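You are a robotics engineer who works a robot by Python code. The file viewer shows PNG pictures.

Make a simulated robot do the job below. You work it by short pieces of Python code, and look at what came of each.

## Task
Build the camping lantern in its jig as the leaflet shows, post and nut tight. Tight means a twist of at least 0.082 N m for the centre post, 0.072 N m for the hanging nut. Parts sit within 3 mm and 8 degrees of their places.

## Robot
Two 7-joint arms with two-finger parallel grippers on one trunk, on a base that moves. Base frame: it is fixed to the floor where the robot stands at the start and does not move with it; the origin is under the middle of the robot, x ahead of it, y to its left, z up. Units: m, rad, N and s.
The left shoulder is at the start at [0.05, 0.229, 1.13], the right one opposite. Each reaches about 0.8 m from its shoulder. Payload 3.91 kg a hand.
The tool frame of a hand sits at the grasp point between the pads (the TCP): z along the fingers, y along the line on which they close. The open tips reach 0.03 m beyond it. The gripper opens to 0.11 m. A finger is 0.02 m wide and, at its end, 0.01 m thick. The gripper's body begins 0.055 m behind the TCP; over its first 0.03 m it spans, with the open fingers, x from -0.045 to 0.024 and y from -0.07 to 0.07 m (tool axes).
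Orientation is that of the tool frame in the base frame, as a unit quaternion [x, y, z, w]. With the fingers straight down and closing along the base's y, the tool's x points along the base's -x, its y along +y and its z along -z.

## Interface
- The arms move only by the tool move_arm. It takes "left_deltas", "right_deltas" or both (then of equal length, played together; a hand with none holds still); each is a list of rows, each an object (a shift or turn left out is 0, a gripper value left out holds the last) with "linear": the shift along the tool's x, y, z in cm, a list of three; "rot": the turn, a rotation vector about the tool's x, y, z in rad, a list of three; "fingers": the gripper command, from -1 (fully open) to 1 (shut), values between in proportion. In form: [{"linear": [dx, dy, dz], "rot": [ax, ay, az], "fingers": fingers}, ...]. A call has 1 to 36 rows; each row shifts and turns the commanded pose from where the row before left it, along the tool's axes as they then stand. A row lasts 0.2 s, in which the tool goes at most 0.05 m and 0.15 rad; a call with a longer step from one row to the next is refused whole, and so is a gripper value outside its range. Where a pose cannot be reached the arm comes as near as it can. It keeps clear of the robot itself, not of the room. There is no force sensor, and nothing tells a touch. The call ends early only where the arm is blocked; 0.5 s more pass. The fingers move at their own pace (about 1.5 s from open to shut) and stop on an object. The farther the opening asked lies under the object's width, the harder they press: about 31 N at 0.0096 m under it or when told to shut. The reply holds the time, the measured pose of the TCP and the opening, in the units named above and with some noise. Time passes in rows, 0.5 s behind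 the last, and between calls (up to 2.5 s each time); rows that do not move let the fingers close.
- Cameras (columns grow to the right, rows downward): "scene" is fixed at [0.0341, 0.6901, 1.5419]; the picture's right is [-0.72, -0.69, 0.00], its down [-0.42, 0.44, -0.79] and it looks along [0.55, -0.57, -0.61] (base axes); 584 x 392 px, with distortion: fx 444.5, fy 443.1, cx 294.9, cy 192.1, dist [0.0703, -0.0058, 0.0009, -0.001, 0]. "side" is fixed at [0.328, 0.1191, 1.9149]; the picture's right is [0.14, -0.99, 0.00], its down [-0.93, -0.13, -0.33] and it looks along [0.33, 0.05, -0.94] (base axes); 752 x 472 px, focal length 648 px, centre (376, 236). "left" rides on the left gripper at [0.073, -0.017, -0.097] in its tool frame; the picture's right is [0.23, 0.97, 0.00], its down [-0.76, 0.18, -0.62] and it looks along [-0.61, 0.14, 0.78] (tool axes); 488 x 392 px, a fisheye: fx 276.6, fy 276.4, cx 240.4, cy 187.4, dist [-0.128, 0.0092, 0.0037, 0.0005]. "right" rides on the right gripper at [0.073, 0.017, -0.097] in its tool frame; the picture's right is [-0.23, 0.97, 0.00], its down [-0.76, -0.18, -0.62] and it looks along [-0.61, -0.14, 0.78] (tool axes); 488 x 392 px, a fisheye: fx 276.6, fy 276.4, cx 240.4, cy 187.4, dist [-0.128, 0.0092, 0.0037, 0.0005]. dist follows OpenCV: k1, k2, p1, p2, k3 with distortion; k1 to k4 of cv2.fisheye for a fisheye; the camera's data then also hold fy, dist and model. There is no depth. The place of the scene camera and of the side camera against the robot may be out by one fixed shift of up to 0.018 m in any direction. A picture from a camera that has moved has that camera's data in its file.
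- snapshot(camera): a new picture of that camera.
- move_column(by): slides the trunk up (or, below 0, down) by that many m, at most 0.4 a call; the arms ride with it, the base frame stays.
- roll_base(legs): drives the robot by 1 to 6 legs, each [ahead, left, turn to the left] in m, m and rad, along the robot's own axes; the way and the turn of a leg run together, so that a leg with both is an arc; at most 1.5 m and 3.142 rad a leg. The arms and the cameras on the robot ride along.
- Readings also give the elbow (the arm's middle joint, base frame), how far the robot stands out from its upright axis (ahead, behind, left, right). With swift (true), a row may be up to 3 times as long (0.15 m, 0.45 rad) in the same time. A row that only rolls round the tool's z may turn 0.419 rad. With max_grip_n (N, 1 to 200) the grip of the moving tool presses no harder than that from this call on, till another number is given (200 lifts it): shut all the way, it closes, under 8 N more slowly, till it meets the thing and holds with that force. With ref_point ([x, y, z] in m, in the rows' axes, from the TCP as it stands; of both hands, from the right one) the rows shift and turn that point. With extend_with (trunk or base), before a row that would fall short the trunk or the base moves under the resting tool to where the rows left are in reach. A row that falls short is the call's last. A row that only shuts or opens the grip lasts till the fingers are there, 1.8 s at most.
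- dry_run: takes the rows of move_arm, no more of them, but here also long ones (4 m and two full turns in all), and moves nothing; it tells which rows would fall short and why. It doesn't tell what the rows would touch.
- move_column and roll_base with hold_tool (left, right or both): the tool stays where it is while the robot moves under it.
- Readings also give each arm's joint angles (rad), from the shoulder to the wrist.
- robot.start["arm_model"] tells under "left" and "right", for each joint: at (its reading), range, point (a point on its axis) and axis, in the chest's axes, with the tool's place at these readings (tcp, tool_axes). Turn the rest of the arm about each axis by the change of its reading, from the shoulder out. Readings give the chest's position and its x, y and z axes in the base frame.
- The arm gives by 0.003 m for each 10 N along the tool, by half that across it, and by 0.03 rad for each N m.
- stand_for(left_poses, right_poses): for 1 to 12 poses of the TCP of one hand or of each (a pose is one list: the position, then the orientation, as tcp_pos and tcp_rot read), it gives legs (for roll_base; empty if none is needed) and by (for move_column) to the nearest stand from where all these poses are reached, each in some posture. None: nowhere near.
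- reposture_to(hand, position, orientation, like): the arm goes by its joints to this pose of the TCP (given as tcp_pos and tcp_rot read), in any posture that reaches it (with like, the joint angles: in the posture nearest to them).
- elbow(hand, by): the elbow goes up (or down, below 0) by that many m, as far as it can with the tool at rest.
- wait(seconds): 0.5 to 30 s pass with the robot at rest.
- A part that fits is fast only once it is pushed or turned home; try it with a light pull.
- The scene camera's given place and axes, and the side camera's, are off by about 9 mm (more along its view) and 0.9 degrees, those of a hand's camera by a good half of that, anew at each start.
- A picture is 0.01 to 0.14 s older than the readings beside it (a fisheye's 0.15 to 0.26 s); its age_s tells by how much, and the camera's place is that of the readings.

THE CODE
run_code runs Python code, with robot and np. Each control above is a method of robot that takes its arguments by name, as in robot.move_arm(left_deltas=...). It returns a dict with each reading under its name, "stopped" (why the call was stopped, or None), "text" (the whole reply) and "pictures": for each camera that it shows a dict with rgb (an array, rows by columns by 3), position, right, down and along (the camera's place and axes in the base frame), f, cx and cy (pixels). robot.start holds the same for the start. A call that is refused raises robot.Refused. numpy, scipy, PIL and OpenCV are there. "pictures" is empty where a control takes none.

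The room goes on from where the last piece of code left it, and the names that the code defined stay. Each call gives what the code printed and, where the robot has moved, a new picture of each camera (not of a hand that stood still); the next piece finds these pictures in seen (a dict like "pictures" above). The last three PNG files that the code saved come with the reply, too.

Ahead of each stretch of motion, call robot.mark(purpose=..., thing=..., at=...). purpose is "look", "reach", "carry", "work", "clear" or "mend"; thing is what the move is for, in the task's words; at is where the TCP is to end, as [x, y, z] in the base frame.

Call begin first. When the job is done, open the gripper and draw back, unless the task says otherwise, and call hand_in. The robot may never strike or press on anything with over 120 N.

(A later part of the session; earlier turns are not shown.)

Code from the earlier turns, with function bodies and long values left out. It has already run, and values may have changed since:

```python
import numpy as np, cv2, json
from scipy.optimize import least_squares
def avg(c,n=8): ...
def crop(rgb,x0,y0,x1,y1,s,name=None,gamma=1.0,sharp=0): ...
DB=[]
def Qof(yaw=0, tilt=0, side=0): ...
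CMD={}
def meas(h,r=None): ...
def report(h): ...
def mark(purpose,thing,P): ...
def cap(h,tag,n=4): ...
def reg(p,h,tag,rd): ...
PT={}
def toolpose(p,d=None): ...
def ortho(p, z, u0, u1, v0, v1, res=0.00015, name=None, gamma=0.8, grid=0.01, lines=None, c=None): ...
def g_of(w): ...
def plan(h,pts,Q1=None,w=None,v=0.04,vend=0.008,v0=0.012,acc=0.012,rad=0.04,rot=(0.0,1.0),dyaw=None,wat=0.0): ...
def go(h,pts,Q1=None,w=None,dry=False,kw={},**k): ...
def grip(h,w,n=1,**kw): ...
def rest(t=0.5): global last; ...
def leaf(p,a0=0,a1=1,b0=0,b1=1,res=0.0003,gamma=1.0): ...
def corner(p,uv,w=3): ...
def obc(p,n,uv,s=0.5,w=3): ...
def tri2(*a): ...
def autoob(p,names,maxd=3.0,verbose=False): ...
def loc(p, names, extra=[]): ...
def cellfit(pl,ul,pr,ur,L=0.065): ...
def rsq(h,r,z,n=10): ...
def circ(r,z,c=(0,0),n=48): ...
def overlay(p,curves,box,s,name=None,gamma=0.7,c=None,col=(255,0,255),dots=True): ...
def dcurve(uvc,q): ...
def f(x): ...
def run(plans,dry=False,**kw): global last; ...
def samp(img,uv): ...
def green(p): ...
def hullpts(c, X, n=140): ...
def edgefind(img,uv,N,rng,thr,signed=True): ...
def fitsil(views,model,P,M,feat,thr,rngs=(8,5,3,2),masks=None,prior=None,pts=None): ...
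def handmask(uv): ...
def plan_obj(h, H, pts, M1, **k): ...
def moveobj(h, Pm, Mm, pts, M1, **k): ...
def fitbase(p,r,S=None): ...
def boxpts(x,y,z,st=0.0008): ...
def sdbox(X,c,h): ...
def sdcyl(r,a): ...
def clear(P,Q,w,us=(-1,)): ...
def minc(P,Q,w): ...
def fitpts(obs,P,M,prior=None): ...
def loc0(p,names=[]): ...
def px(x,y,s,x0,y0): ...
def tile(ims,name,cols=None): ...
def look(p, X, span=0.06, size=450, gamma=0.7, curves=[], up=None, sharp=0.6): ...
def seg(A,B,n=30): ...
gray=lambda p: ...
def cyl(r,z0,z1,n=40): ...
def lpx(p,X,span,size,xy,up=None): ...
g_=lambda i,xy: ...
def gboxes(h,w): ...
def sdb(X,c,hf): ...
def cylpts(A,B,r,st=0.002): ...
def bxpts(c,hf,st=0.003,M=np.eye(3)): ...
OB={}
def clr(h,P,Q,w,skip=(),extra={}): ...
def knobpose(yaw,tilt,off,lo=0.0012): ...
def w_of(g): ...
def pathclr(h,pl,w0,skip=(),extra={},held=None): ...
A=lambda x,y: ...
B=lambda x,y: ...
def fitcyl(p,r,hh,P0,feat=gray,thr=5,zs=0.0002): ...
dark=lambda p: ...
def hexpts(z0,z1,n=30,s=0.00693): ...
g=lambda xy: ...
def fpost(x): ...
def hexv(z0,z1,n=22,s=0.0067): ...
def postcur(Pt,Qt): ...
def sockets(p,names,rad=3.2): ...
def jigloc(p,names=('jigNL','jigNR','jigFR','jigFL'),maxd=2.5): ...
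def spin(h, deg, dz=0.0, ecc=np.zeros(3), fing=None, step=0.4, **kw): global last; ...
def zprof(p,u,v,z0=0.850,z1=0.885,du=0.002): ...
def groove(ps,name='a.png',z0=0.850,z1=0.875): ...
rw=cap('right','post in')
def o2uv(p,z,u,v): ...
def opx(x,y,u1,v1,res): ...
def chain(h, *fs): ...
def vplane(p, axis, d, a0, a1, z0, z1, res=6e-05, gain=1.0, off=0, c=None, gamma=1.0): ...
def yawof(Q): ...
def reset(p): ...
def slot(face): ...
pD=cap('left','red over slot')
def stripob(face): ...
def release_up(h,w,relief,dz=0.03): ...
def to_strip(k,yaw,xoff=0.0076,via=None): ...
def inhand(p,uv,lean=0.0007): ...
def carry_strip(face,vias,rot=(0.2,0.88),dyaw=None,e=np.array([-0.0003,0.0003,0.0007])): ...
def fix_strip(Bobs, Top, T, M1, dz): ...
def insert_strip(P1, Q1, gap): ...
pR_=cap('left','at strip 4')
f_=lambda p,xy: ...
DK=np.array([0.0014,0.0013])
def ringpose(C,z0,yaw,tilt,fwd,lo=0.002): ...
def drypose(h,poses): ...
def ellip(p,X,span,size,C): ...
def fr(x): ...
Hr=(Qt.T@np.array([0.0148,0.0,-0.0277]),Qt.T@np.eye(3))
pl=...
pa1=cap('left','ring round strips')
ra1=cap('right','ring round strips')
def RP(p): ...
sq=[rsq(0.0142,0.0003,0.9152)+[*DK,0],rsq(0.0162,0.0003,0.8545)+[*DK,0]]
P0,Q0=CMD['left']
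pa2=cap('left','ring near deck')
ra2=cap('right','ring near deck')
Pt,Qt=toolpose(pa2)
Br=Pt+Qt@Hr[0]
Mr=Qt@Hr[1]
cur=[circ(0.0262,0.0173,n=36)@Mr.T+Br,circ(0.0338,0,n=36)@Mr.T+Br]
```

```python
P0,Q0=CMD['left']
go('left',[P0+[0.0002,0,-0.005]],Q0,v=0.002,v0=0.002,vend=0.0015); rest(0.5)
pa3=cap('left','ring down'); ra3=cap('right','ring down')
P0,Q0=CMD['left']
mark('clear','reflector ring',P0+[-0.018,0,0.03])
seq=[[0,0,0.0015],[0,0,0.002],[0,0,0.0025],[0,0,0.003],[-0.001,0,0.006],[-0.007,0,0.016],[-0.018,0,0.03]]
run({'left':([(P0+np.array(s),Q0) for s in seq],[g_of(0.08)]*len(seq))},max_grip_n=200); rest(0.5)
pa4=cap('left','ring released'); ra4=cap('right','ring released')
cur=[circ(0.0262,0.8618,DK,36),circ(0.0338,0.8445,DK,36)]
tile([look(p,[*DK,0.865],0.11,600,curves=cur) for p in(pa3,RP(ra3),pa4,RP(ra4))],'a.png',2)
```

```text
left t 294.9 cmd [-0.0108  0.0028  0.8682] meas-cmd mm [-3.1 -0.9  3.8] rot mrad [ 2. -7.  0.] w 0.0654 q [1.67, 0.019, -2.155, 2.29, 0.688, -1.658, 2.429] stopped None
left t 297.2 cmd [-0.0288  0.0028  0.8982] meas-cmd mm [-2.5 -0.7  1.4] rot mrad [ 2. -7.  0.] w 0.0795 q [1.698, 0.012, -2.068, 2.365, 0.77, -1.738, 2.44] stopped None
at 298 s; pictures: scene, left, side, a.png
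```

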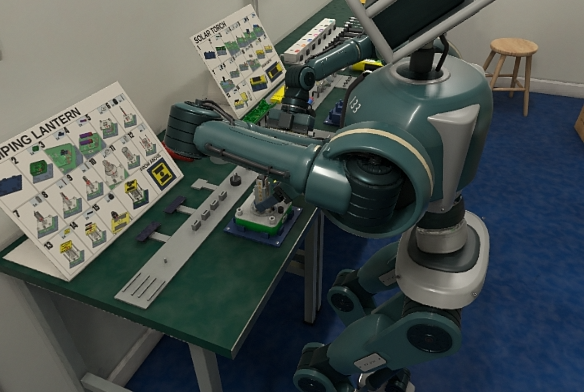

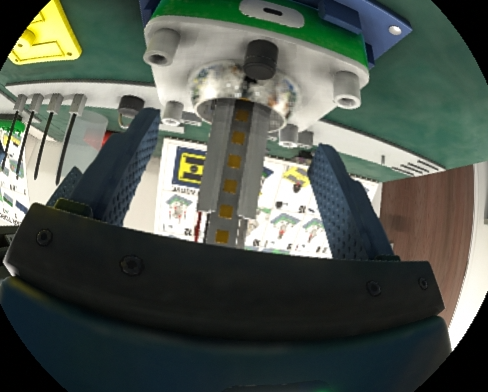

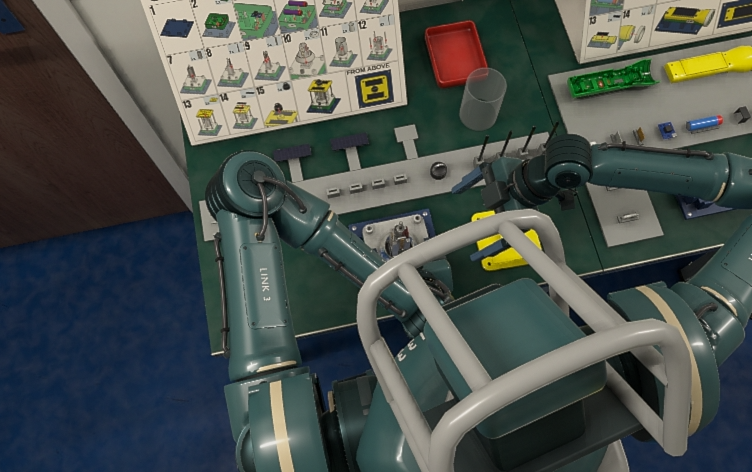

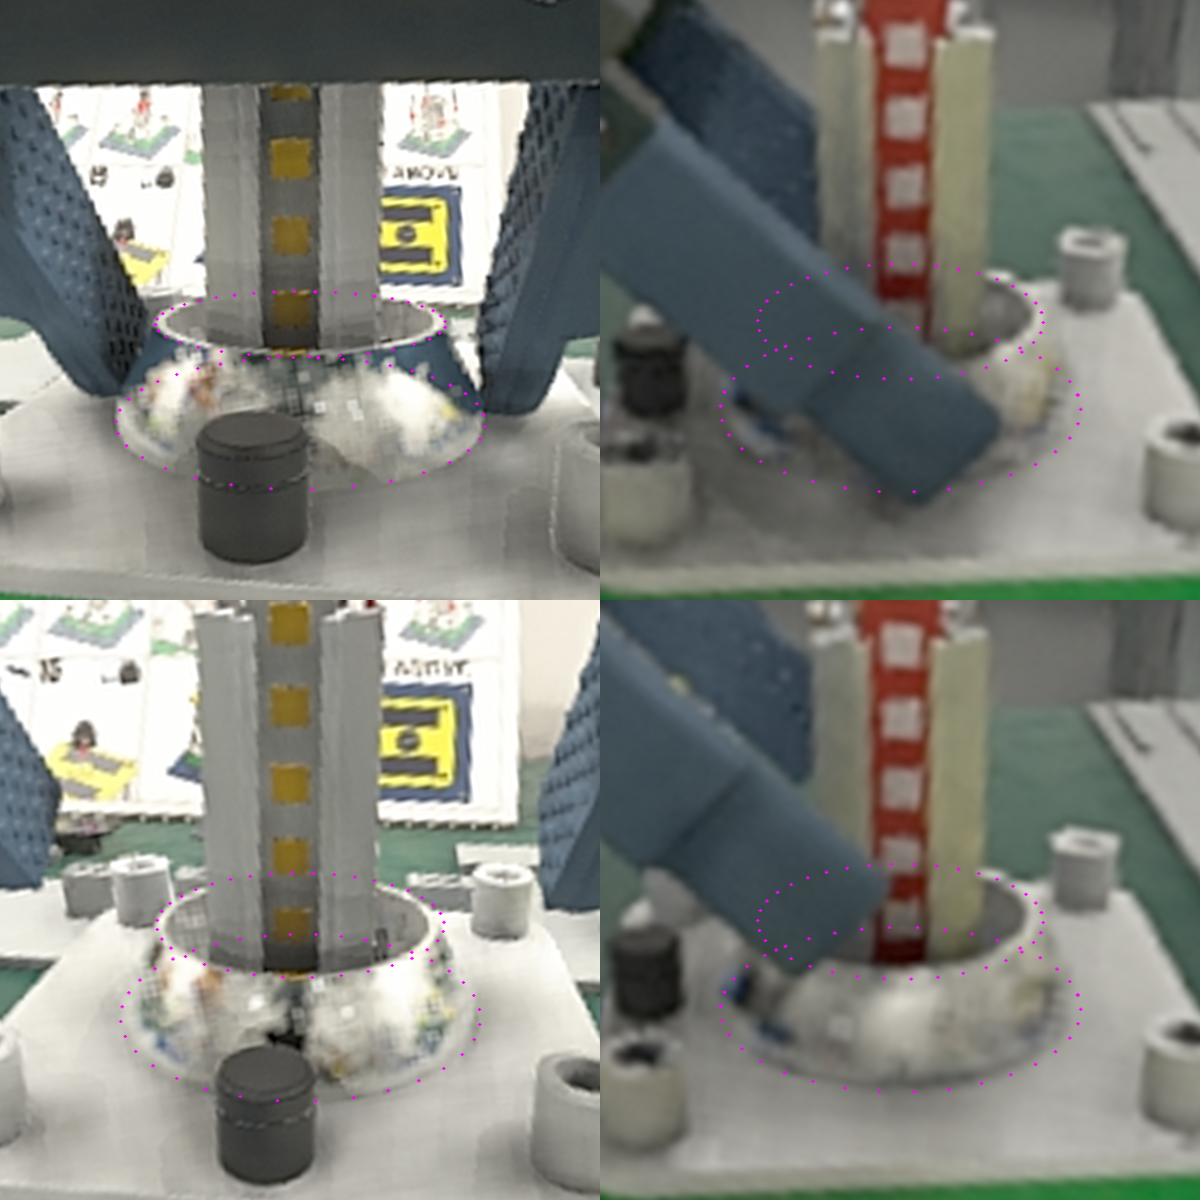

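```python
S8=avg('side',10); reg(S8,'side','ring on',None); C8=avg('scene',10); reg(C8,'scene','ring on',None)
GC=np.array([0.253,-0.219,0.85])
cur=[circ(0.035,0.90,GC[:2],36),circ(0.035,0.80,GC[:2],36)]
vs=[S8,DB[3],DB[4],pR_,pD,pa1]
tile([look(p,GC,0.16,480,curves=cur,gamma=0.8) for p in vs],'a.png',3)
```

```text
at 298 s; pictures: a.png
```

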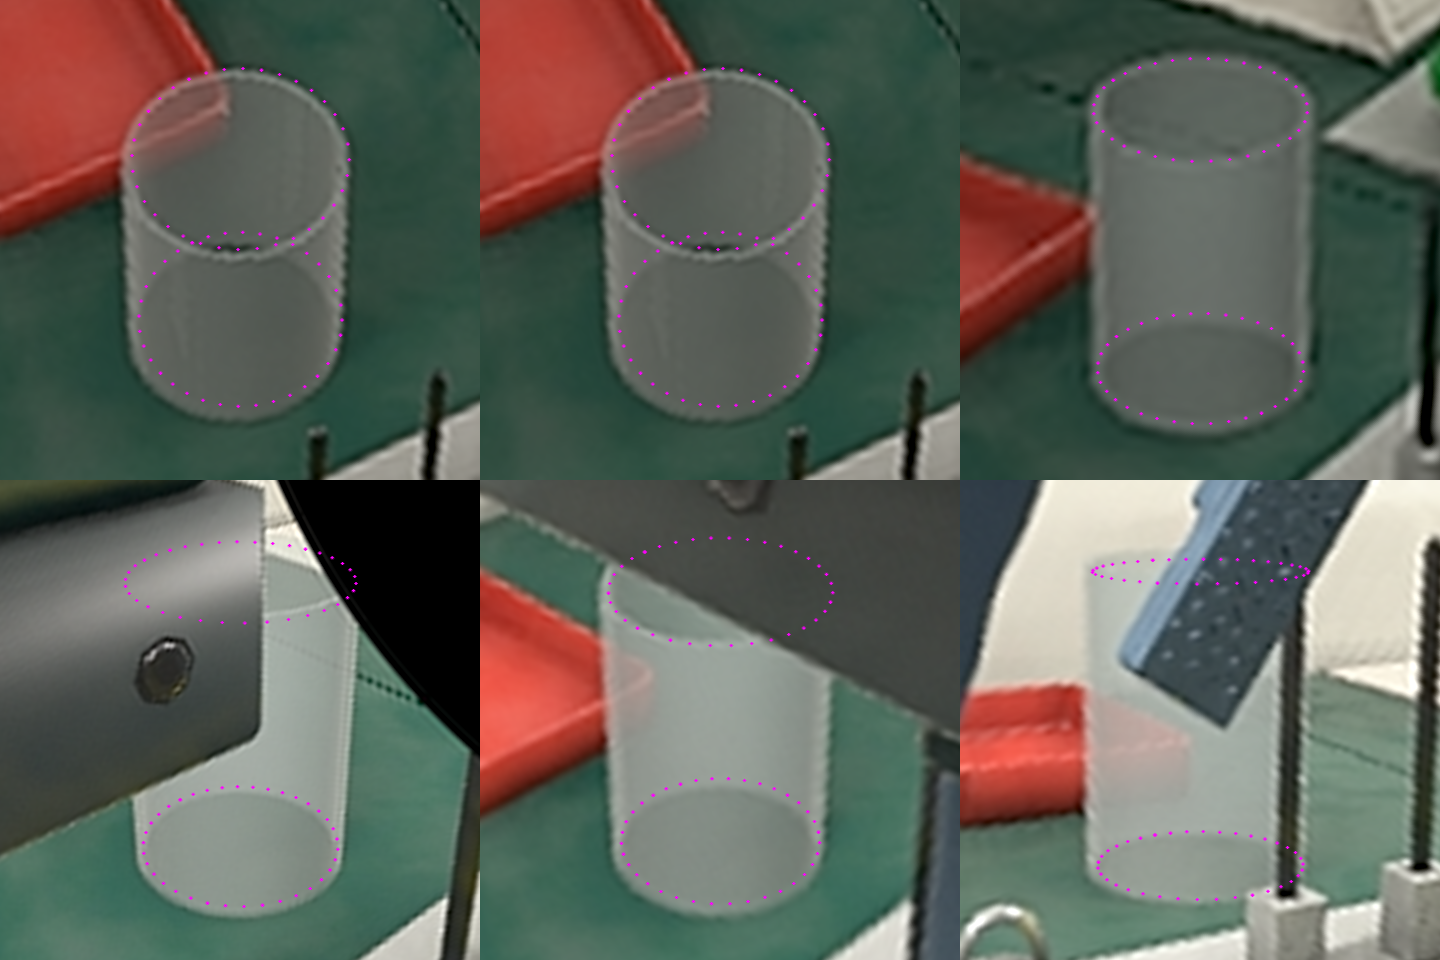

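```python
def fg(x):
    c=x[:2]; zt,rr=x[2:4]; r=[]
    for p,et,eb in((S8,[122,351,70,260],[128,345,None,421]),(DB[4],[128,354,55,163],[None,None,None,434]),(pD,[None]*4,[132,346,None,435]),(pR_,[None]*4,[136,341,None,436])):
        for e,z in((et,zt),(eb,0.80)):
            m=ellip(p,GC,0.16,480,circ(rr,z,c,180)); r+=[(a-b)/2 for a,b in zip(m,e) if b is not None]
    return np.array(r)
s=least_squares(fg,[0.2505,-0.2175,0.903,0.037],x_scale=1e-3); print(s.x*1e3,np.round(s.fun,1))
GC=np.array([s.x[0],s.x[1],s.x[2]]); GR=s.x[3]
OB['globe']=cylpts([*GC[:2],0.80],GC,GR,0.004)
OB['ringj']=cylpts([*DK,0.845],[*DK,0.862],0.03,0.004)
WL=(np.array([0,0.165,0.985]),Qof(-90,35))
P0,Q0=CMD['left']
plL=plan('left',[[-0.034,0.003,0.97],[-0.025,0.012,1.035],[-0.005,0.11,1.02],WL[0]],WL[1],w=0.11,v=0.03,v0=0.012,rad=0.03,rot=(0.3,1.0),wat=0.55)
print(len(plL[0]),pathclr('left',plL,0.08),pathclr('left',plL,0.11)[:2])
Gg=np.array([GC[0],GC[1],GC[2]+0.03-0.024]); Hg=Gg+[0,0,0.032]
P0,Q0=CMD['right']
plR=plan('right',[P0+[0.02,-0.03,0.06],[0.14,-0.20,1.01],Hg+[-0.01,0,0.045],Hg],Qof(0),w=0.10,v=0.035,v0=0.012,vend=0.006,rad=0.035,rot=(0.0,0.9))
print(len(plR[0]),pathclr('right',plR,0.11))
run({'left':plL,'right':plR},dry=True)
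```

```text
[ 250.4617 -216.1298  902.1398   36.9147] [-0.5 -0.  -0.8  0.1  0.5 -0.7 -0.5  0.1  0.3  0.   0.4 -0.7  1.1 -0.7  0.1 -0.5  0.7  1.1]
15 [(24.5, 'sink', 'tip', [-0.03, 0.003, 0.916]), (26.4, 'sR', 'tip', [-0.03, 0.003, 0.916]), (28.3, 'ringj', 'tip', [-0.03, 0.003, 0.916]), (28.4, 'sL', 'tip', [-0.03, 0.003, 0.916])] [(36.6, 'ringj', 'tip', [-0.03, 0.003, 0.916]), (36.6, 'sockNL', 'tip', [-0.03, 0.003, 0.916])]
15 [(19.8, 'globe', 'tip', [0.25, -0.216, 0.94]), (47.3, 'rod2', 'tip', [0.087, -0.181, 1.001]), (51.7, 'rod1', 'tip', [0.064, -0.174, 0.997]), (58.8, 'rod3', 'tip', [0.132, -0.196, 1.007])]
15 rows left hand would fall short: row 3, 6, 7, 8, 9, 10, 11, 12, 13, 14, 15 (row 3: the arm would meet the robot's body; short by 0.028 m and 0.0 rad; another posture of the arm reaches the last pose; with extend_with the robot looks for a place from which the rows are in reach)
at 298 s; pictures: scene, side
```

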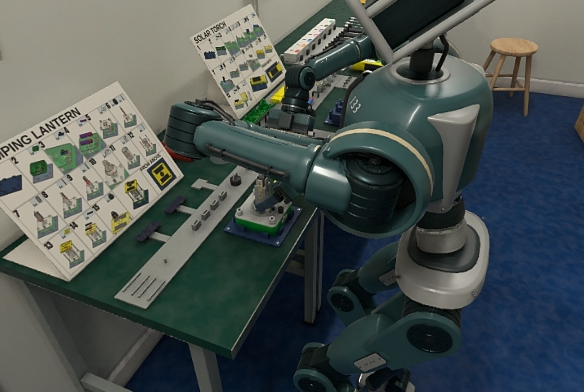

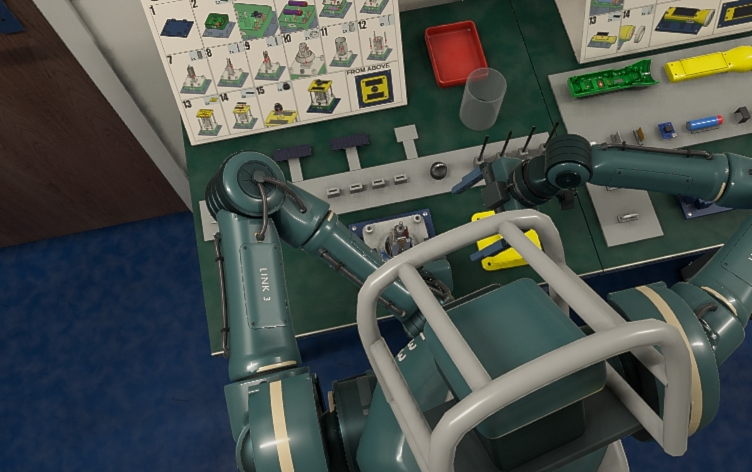

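```python
plL=chain('left',lambda:plan('left',[[-0.024,0.003,0.96],[-0.012,0.004,1.02]],Qof(-3,14),v=0.028,v0=0.012,vend=0.02,rad=0.03,rot=(0.0,1.0)),
   lambda:plan('left',[[0.0,0.03,1.04],[0.008,0.12,1.025],WL[0]],WL[1],w=0.11,v=0.03,v0=0.02,rad=0.03,wat=0.5))
print(len(plL[0]),pathclr('left',plL,0.08),pathclr('left',plL,0.11)[:2])
run({'left':plL,'right':plR},dry=True)
```

```text
17 [(24.5, 'sink', 'tip', [-0.027, 0.003, 0.916]), (26.5, 'sR', 'tip', [-0.027, 0.003, 0.916]), (27.0, 'ringj', 'tip', [-0.027, 0.003, 0.916]), (28.2, 'sL', 'tip', [-0.025, 0.003, 0.942])] [(29.9, 'post', 'body', [-0.027, 0.003, 0.916]), (35.5, 'sockNR', 'tip', [-0.027, 0.003, 0.916])]
17 rows every row is in reach
at 298 s; pictures: scene, side
```

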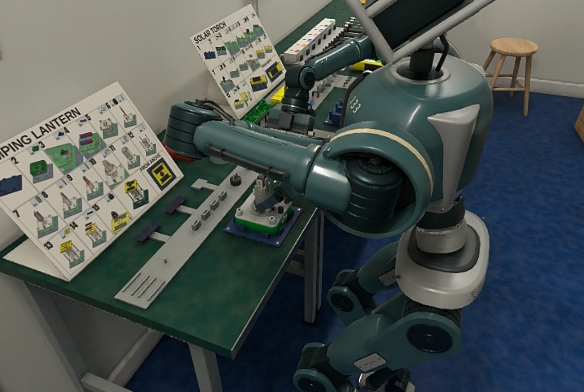

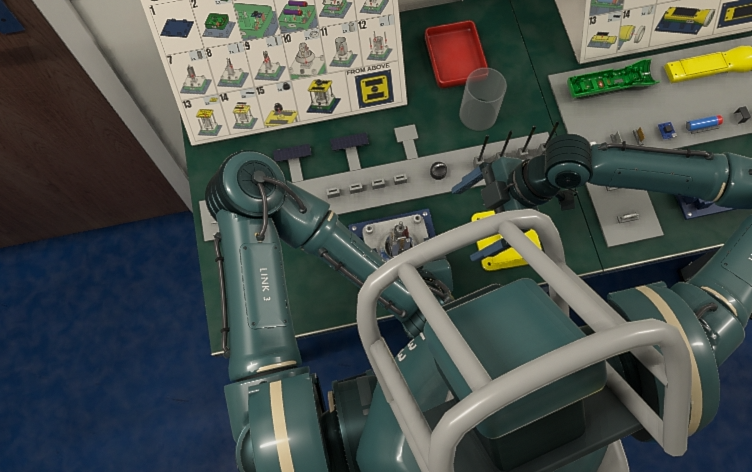

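```python
P0,Q0=CMD['right']
plR=chain('right',lambda:plan('right',[P0+[0.02,-0.03,0.06],[0.14,-0.20,1.01],Hg+[-0.01,0,0.045],Hg],Qof(0),w=0.10,v=0.035,v0=0.012,vend=0.014,rad=0.035,rot=(0.0,0.9)),
   lambda:plan('right',[Gg],Qof(0),v=0.013,v0=0.012,vend=0.005))
mark('reach','clear globe',Gg)
run({'left':plL,'right':plR}); rest(0.5)
pw0=cap('left','watch'); rb1=cap('right','at globe')
jigloc(pw0); loc(rb1,['rod1','rod2','rod3','rod4','padFL','padFR'])
cur=[circ(GR,GC[2],GC[:2],48),circ(GR,0.80,GC[:2],48)]
overlay(rb1,cur,(0,0,488,392),2,'a.png',0.8); crop(pw0['rgb'],0,0,488,392,2,'b.png',0.8,0.5)
```

```text
left t 301.5 cmd [0.    0.165 0.985] meas-cmd mm [-1.5 -0.7  1.4] rot mrad [-6. -4.  3.] w 0.1096 q [1.478, 1.29, -1.443, 2.25, 1.955, -1.122, -0.7] stopped None
right t 301.5 cmd [ 0.2505 -0.2161  0.9081] meas-cmd mm [1.1 2.6 1.4] rot mrad [0. 0. 5.] w 0.1 q [1.583, 0.48, -1.723, 1.084, 1.648, -1.447, 0.602] stopped None
jigNL [0.9 0.4]; jigNR [0.3 0.1]; jigFL [-1.  -0.6]; 
tool [ -1.1 165.2 986.2] fit-cmd [-1.1  0.2  1.2] rot [-3.1 -2.2  5.3] rms 0.54
rod3 [0. 0.]; rod4 [ 0. -0.]; padFL [ 1.7 -0.9]; padFR [0. 0.]; 
tool [ 251.2 -215.1  908.6] fit-cmd [0.7 1.1 0.5] rot [-1.3  0.4  3.4] rms 0.56
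at 302 s; pictures: scene, right, left, side, a.png, b.png
```

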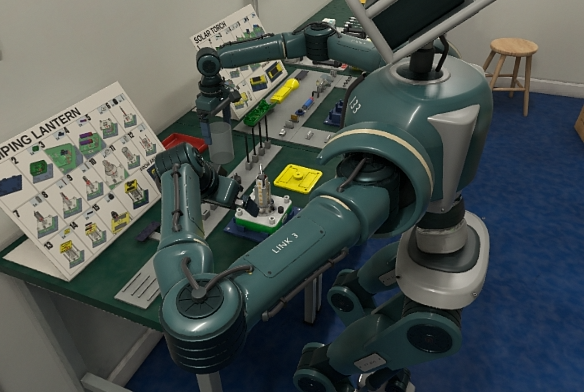

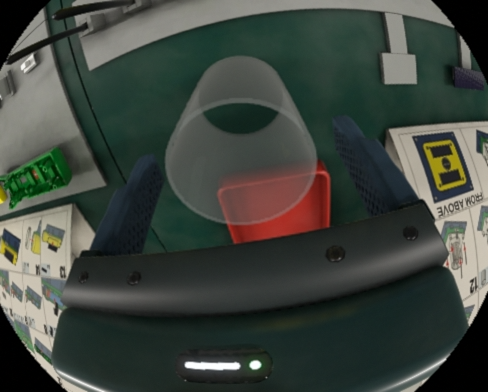

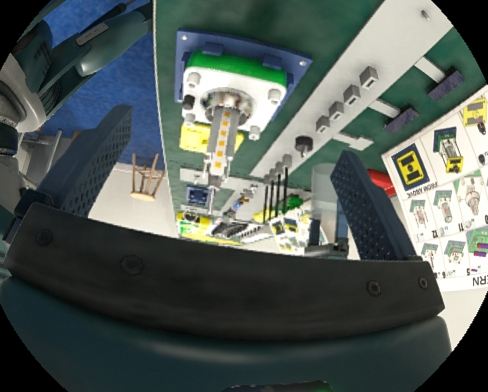

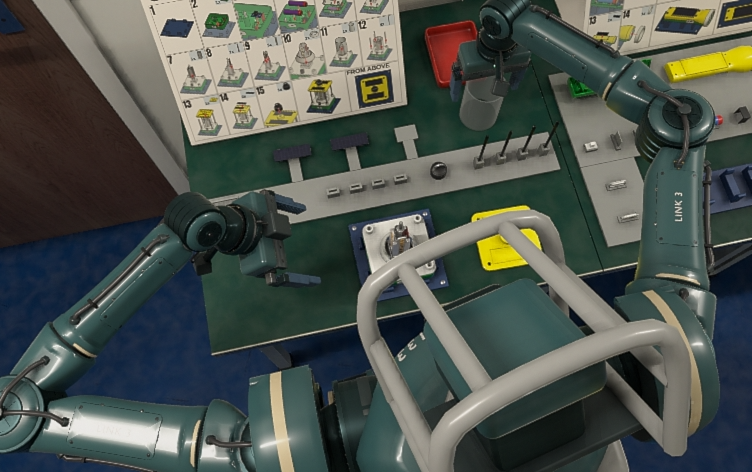

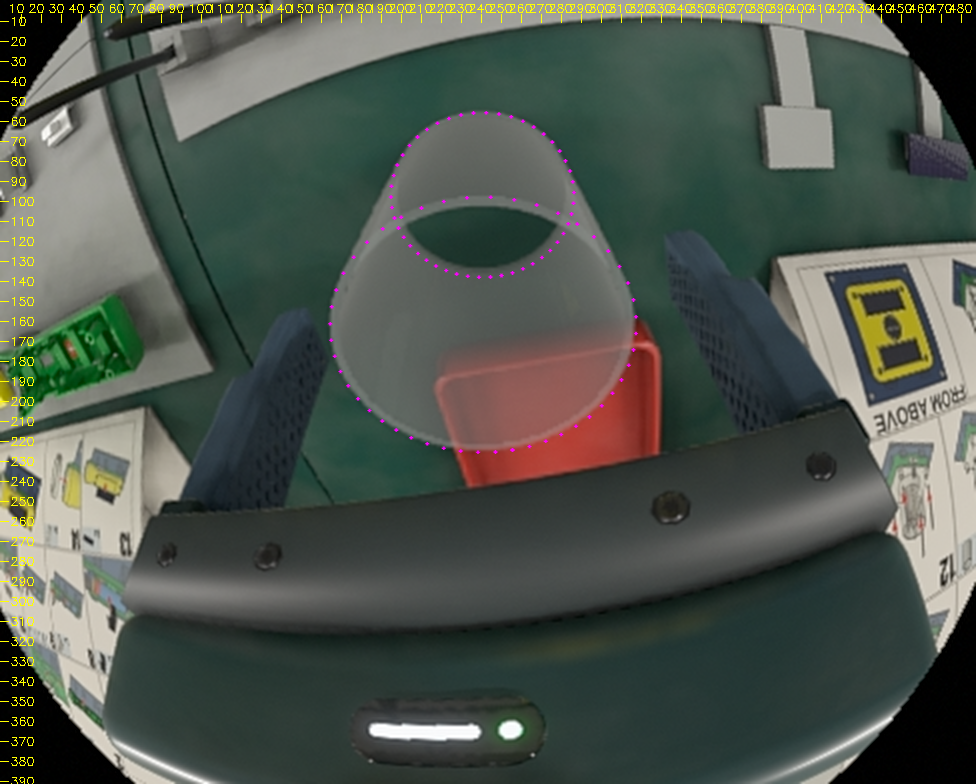

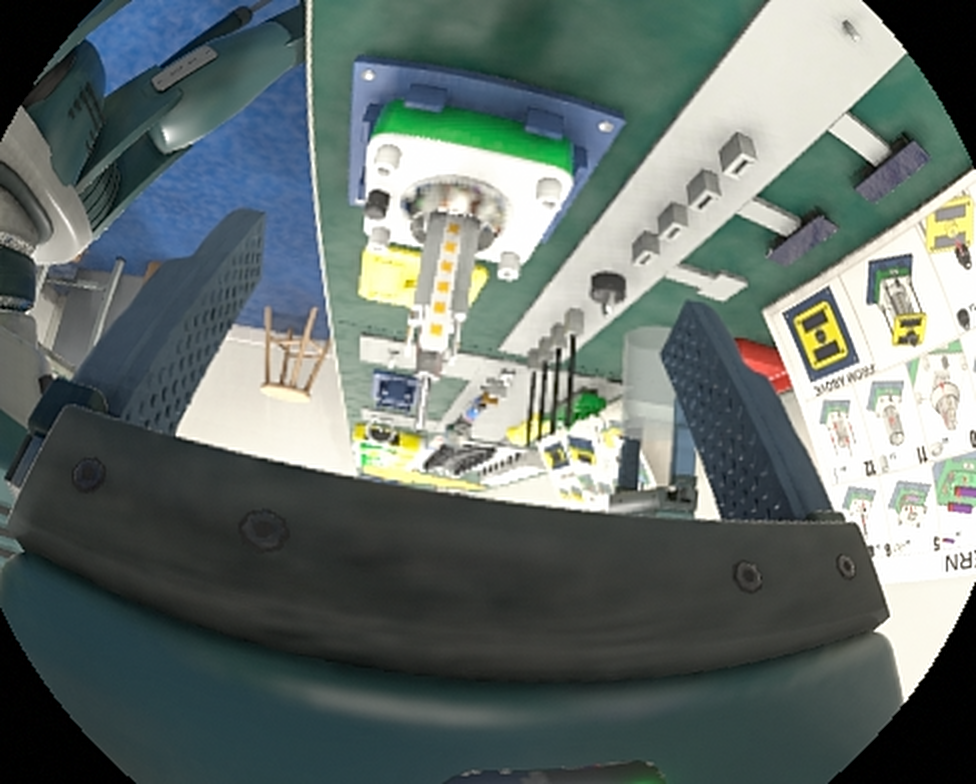

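```python
P0,Q0=CMD['right']
go('right',[P0+[-0.0005,-0.0009,0]],Q0,w=0.082,v=0.001,v0=0.001,vend=0.001)
grip('right',0,1,max_grip_n=14); rest(0.5)
rb2=cap('right','globe gripped'); loc(rb2,['padFL','padFR'])
Pt,Qt=toolpose(rb2)
tile([ortho(rb2,GC[2],0.205,0.295,-0.262,-0.172,0.00013,None,0.7,0.01),ortho(rb2,0.80,0.205,0.295,-0.262,-0.172,0.00013,None,0.7,0.01)],'a.png')
```

```text
right t 302.9 cmd [ 0.25   -0.217   0.9081] meas-cmd mm [1.1 2.  0.1] rot mrad [0. 0. 7.] w 0.0819 q [1.583, 0.485, -1.721, 1.087, 1.648, -1.447, 0.6] stopped None
right t 304.0 cmd [ 0.25   -0.217   0.9081] meas-cmd mm [1.1 2.2 0.1] rot mrad [-2. -2.  7.] w 0.0714 q [1.583, 0.483, -1.721, 1.086, 1.646, -1.447, 0.6] stopped None
padFL [ 1.  -1.4]; padFR [0. 0.]; 
tool [ 250.6 -216.3  908.7] fit-cmd [0.6 0.7 0.5] rot [-2.4 -1.4  4.7] rms 0.67
at 305 s; pictures: scene, right, side, a.png
```

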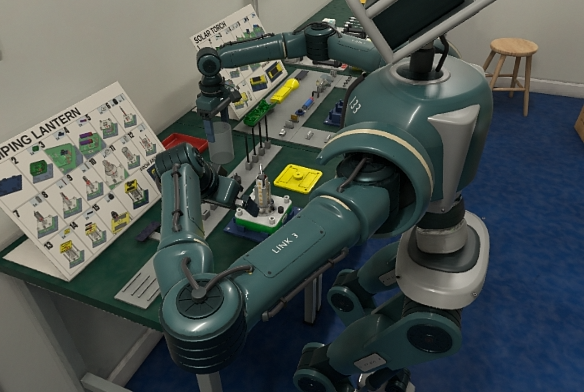

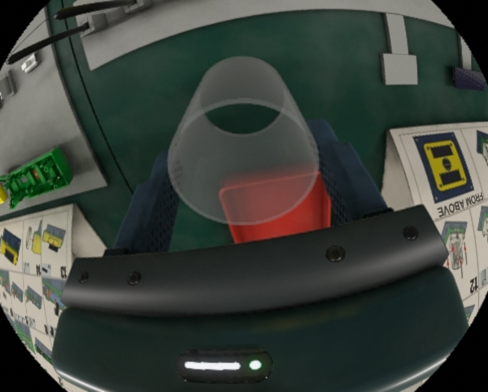

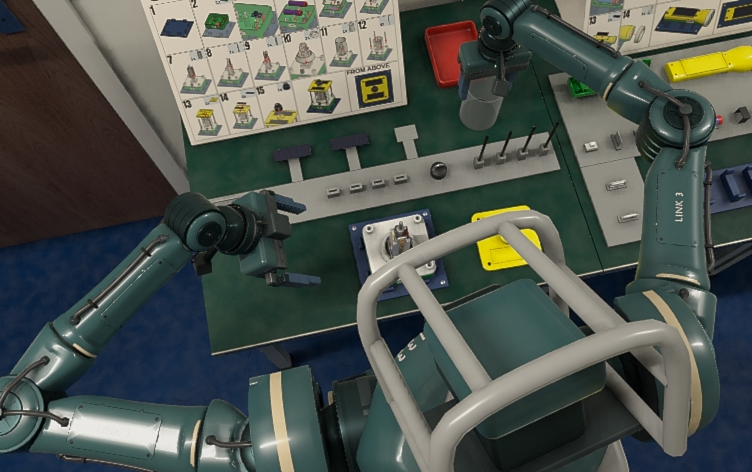

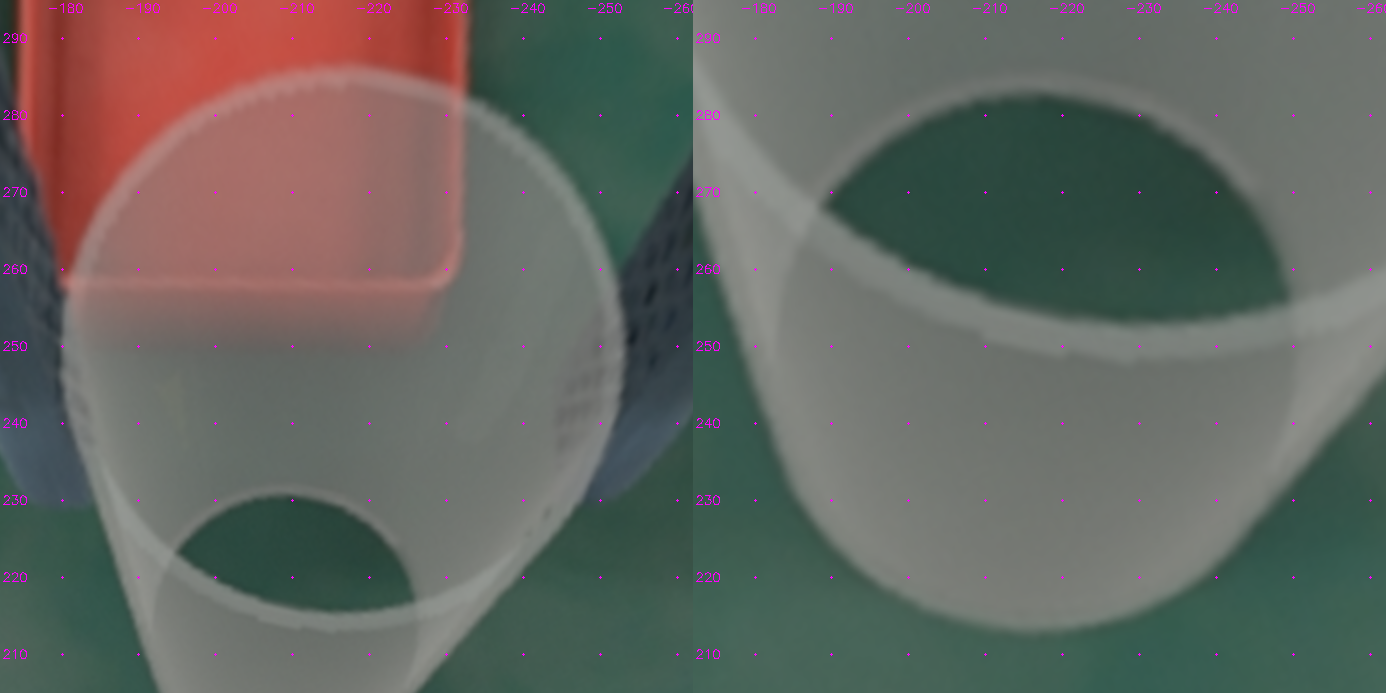

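```python
GR=0.0363; GH=0.1028
Hgl=(Qt.T@(np.array([0.2492,-0.2165,0.80])-Pt),Qt.T@np.eye(3)); print(Hgl[0]*1e3)
del OB['globe']
P0,Q0=CMD['right']; B0=P0+Q0@Hgl[0]; DK=np.array([0.0011,0.0014]); e=np.array([0.0,0.0007,0.0008]); T=np.array([*DK,0.867])-e
mark('carry','clear globe',[*DK,0.953])
pl=chain('right',lambda:plan_obj('right',Hgl,[B0+[0,0,0.145],[0.13,-0.11,0.99],T+[0.02,-0.018,0.133],T+[0,0,0.12]],np.eye(3),v=0.04,v0=0.008,vend=0.012,rad=0.035),
         lambda:plan_obj('right',Hgl,[T],np.eye(3),v=0.02,v0=0.01,vend=0.005))
Bp=np.array([p+q@Hgl[0] for p,q in pl[0]]); print(np.round(Bp,3))
from scipy.spatial import cKDTree
Lg=cylpts([0,0,0],[0,0,GH],GR,0.004)
print(sorted([(round(min(cKDTree(X).query(Lg+b)[0].min() for b in Bp)*1e3,1),n) for n,X in OB.items()])[:5]); print(pathclr('right',pl,0.072))
run({'right':pl},dry=True)
```

```text
[  1.5162   0.0628 108.6545]
[[ 0.248 -0.217  0.813]
 [ 0.248 -0.217  0.838]
 [ 0.248 -0.217  0.874]
 [ 0.248 -0.217  0.914]
 [ 0.235 -0.205  0.947]
 [ 0.208 -0.18   0.96 ]
 [ 0.18  -0.155  0.971]
 [ 0.152 -0.13   0.981]
 [ 0.123 -0.104  0.989]
 [ 0.094 -0.079  0.993]
 [ 0.064 -0.054  0.996]
 [ 0.035 -0.029  0.997]
 [ 0.013 -0.01   0.993]
 [ 0.001  0.001  0.986]
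 [ 0.001  0.001  0.971]
 [ 0.001  0.001  0.952]
 [ 0.001  0.001  0.933]
 [ 0.001  0.001  0.914]
 [ 0.001  0.001  0.895]
 [ 0.001  0.001  0.876]
 [ 0.001  0.001  0.866]]
[(np.float64(7.0), 'ringj'), (np.float64(8.5), 'knob'), (np.float64(15.3), 'sink'), (np.float64(19.4), 'sockNR'), (np.float64(19.9), 'sockFR')]
[(23.7, 'sL', 'tip', [0.002, 0.001, 0.975]), (25.5, 'sR', 'tip', [0.002, 0.001, 0.975]), (28.5, 'post', 'tip', [0.002, 0.001, 0.975]), (29.4, 'sF', 'tip', [0.002, 0.001, 0.975])]
21 rows every row is in reach
at 305 s; pictures: scene, side
```

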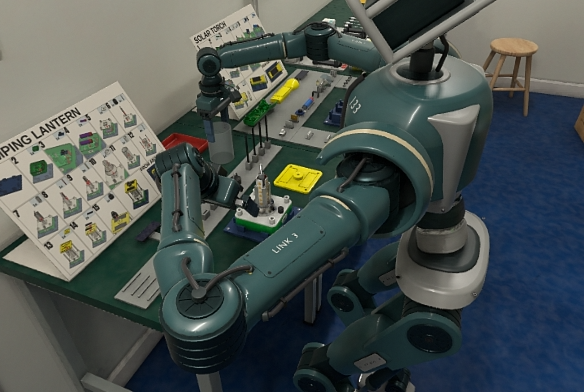

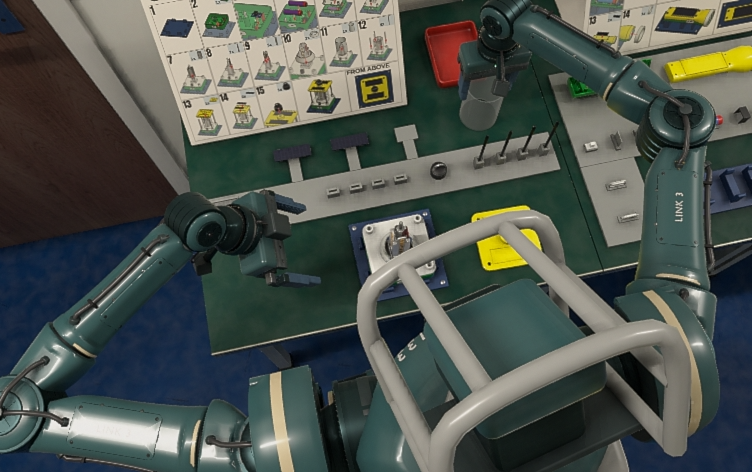

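```python
print(len(pl[0]), pl[0][-1])
r=run({'right':pl}); rest(0.5)
report('right')
pg1=cap('right','pg1'); 
ql=dict(pw0); nl=robot.snapshot(camera='left'); print(type(nl), nl.keys() if hasattr(nl,'keys') else None)
```

```text
21 (array([0.0025, 0.0009, 0.9749]), array([[-1.    , -0.0047,  0.0014],
       [-0.0047,  1.    , -0.0024],
       [-0.0014, -0.0024, -1.    ]]))
right t 309.1 cmd [0.0025 0.0009 0.9749] meas-cmd mm [ 0.7  1.  -1.9] rot mrad [-2. -2.  2.] w 0.0714 q [1.775, 0.243, -1.674, 1.915, 1.737, -1.459, 1.655] stopped None
right t 309.6 cmd [0.0025 0.0009 0.9749] meas-cmd mm [ 0.7  0.7 -1.6] rot mrad [-2. -2.  2.] w 0.0714 q [1.775, 0.244, -1.674, 1.915, 1.737, -1.459, 1.655] stopped None
<class 'dict'> dict_keys(['stopped', 'text', 'taken', 'pictures'])
at 310 s; pictures: scene, right, side
```

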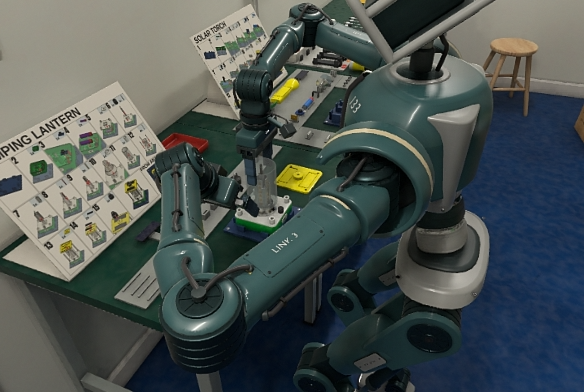

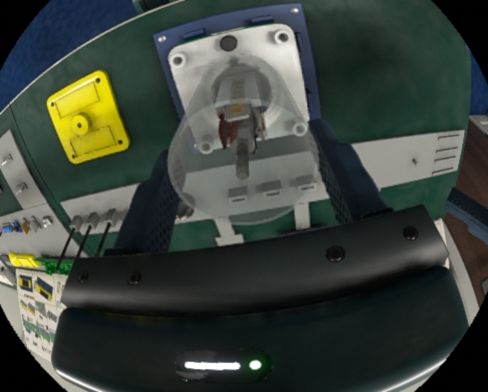

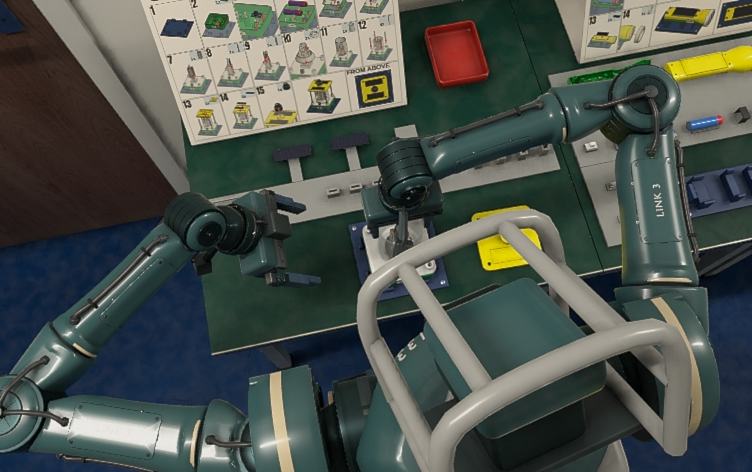

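```python
ql['rgb']=nl['pictures']['left']['rgb']
print(ql.keys()); print(pg1.keys())
import inspect
print(Hgl)
from PIL import Image
Image.fromarray(ql['rgb']).resize((976,784),Image.LANCZOS).save('l.png')
```

```text
dict_keys(['position', 'right', 'down', 'along', 'f', 'cx', 'cy', 'fy', 'dist', 'model', 'age_s', 'rgb', 'hand', 'tag', 'id', 'rd', 'cmd', 'tp'])
dict_keys(['position', 'right', 'down', 'along', 'f', 'cx', 'cy', 'fy', 'dist', 'model', 'age_s', 'rgb', 'hand', 'tag', 'id', 'rd', 'cmd'])
(array([0.0015, 0.0001, 0.1087]), array([[-1.    , -0.0047, -0.0014],
       [-0.0047,  1.    , -0.0024],
       [ 0.0014, -0.0024, -1.    ]]))
at 310 s; pictures: l.png
```

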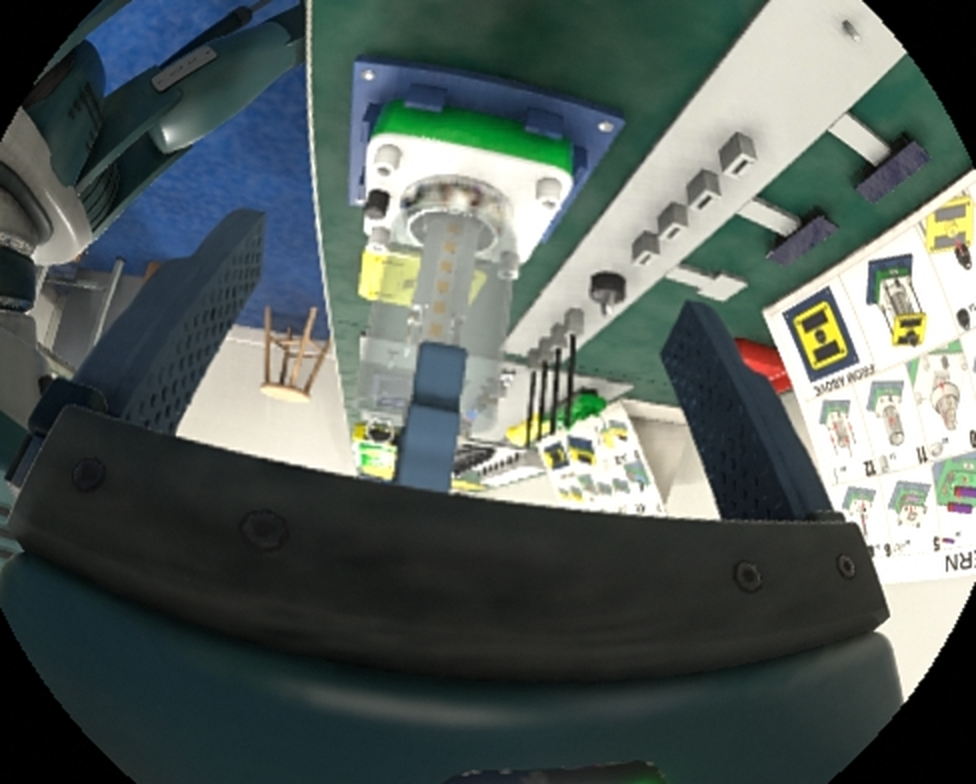

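```python
Pm,Qm=meas('right'); print(Pm,Qm)
B=Pm+Qm@Hgl[0]; print('globe bottom by meas',B)
DKc=np.array([0.0011,0.0014])
cur=[circ(0.0363,B[2],c=B[:2]), circ(0.0338,0.846,c=DKc)]
a=look(ql,np.array([0.001,0.0,0.865]),span=0.11,size=800,gamma=1.6,curves=[],up=np.array([0,0,1.]))
b=look(ql,np.array([0.001,0.0,0.865]),span=0.11,size=800,gamma=1.6,curves=cur,up=np.array([0,0,1.]))
tile([a,b],'a.png')
nm=[k for k in PT if k.startswith('jig')]; print(nm)
try:
    print(jigloc(pg1))
except Exception as e: print('err',e)
a=look(pg1,np.array([0.001,0.0,0.86]),span=0.13,size=800,gamma=0.8,curves=[])
b=look(pg1,np.array([0.001,0.0,0.86]),span=0.13,size=800,gamma=0.8,curves=cur)
tile([a,b],'b.png')
```

```text
[0.0031 0.0016 0.9733] [[-1.     -0.0069  0.0033]
 [-0.0069  1.     -0.0046]
 [-0.0032 -0.0046 -1.    ]]
globe bottom by meas [0.002  0.0012 0.8646]
['jigFL', 'jigFR', 'jigNL', 'jigNR']
jigNL [0.6 0.3]; jigNR [1.  0.1]; jigFR [-2.6 -0. ]; 
tool [  2.9   0.6 974.4] fit-cmd [ 0.4 -0.3 -0.5] rot [-2.2 -1.4  2.9] rms 1.15
(array([0.0029, 0.0006, 0.9744]), array([[-1.    , -0.0076,  0.0028],
       [-0.0076,  1.    , -0.0046],
       [-0.0028, -0.0047, -1.    ]]))
at 310 s; pictures: a.png, b.png
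```

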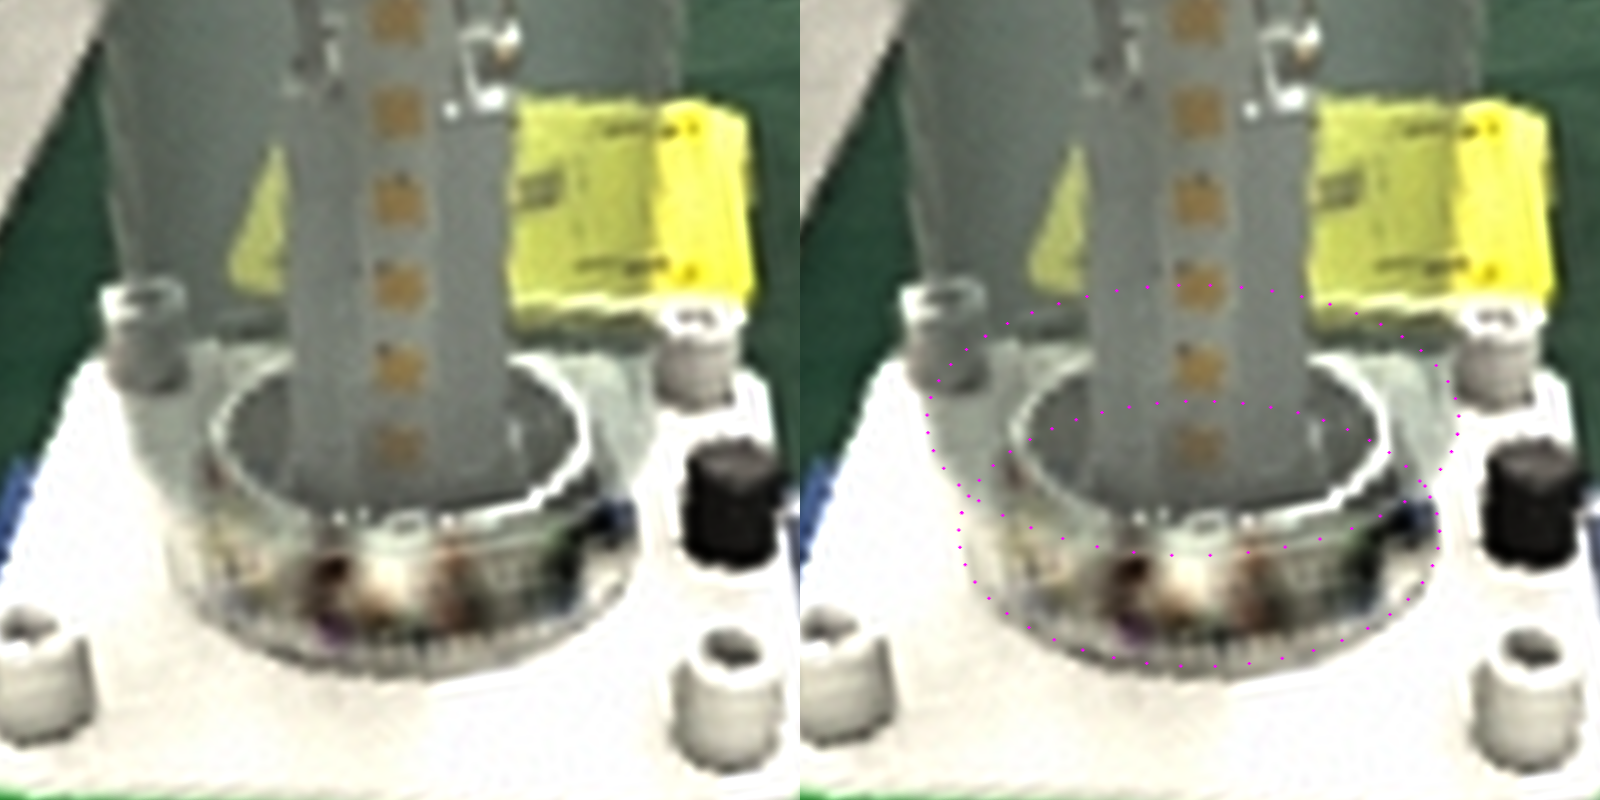

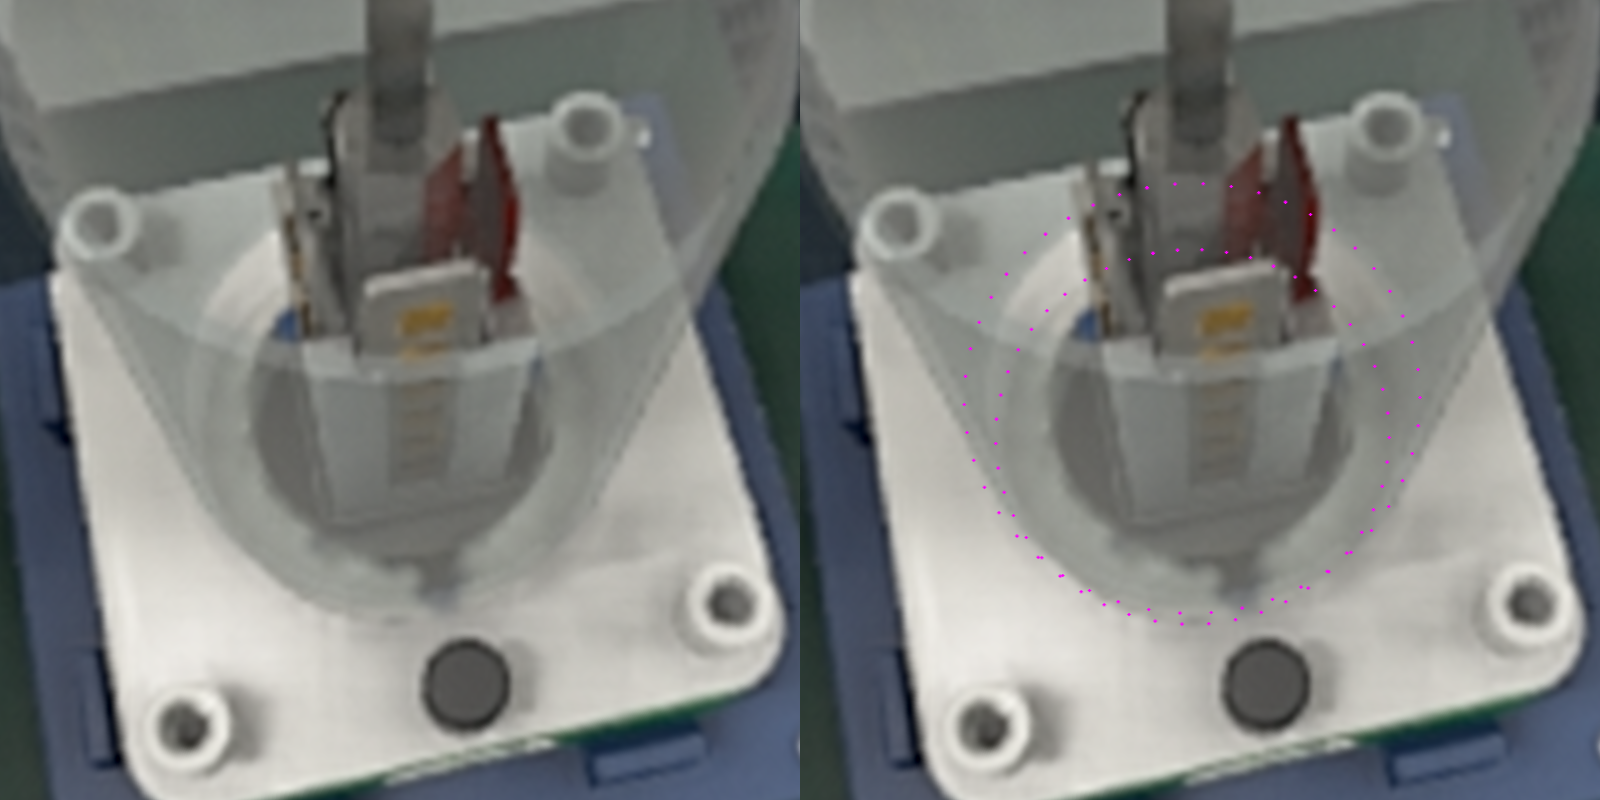

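```python
P0,Q0=CMD['right'] if isinstance(CMD['right'],tuple) else (None,None)
print(CMD['right'])
mark('carry','clear globe',[0.0018,0.0011,0.952])
go('right',[[0.0019,0.0011,0.965],[0.0018,0.0011,0.9555]],None,v=0.005,v0=0.004,vend=0.002,acc=0.002)
Pm,Qm=meas('right'); d=(Pm-CMD['right'][0])*1000; print(d)
if d[2]<1.0:
    go('right',[[0.0018,0.0011,0.9515]],None,v=0.002,v0=0.002,vend=0.002)
    rest(0.5)
nl=robot.snapshot(camera='left'); ql['rgb']=nl['pictures']['left']['rgb']
pg2=cap('right','pg2')
try: jigloc(pg2)
except Exception as e: print(e)
cur=[circ(0.0363,0.8445,c=DKc),circ(0.0363,0.8445+0.1028,c=DKc)]
a=look(ql,np.array([0.001,0.0,0.885]),span=0.15,size=800,gamma=1.6,curves=[],up=np.array([0,0,1.]))
b=look(ql,np.array([0.001,0.0,0.885]),span=0.15,size=800,gamma=1.6,curves=cur,up=np.array([0,0,1.]))
tile([a,b],'a.png')
```

```text
(array([0.0025, 0.0009, 0.9749]), array([[-1.    , -0.0047,  0.0014],
       [-0.0047,  1.    , -0.0024],
       [-0.0014, -0.0024, -1.    ]]))
right t 310.8 cmd [0.0018 0.0011 0.9555] meas-cmd mm [1.4 0.9 0. ] rot mrad [-2. -2.  2.] w 0.0714 q [1.742, 0.239, -1.703, 1.92, 1.693, -1.433, 1.667] stopped None
[1.3621 0.9122 0.    ]
right t 311.4 cmd [0.0018 0.0011 0.9515] meas-cmd mm [-0.7 -0.3  2.3] rot mrad [-2. -2.  2.] w 0.0714 q [1.738, 0.239, -1.705, 1.922, 1.691, -1.431, 1.667] stopped None
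jigNL [0.2 0. ]; jigNR [ 2.  -0.5]; jigFR [-2.2 -0.4]; 
tool [  1.4   0.7 953.6] fit-cmd [-0.4 -0.4  2.1] rot [-1.4 -1.7  4.2] rms 1.12
at 312 s; pictures: scene, right, side, a.png
```

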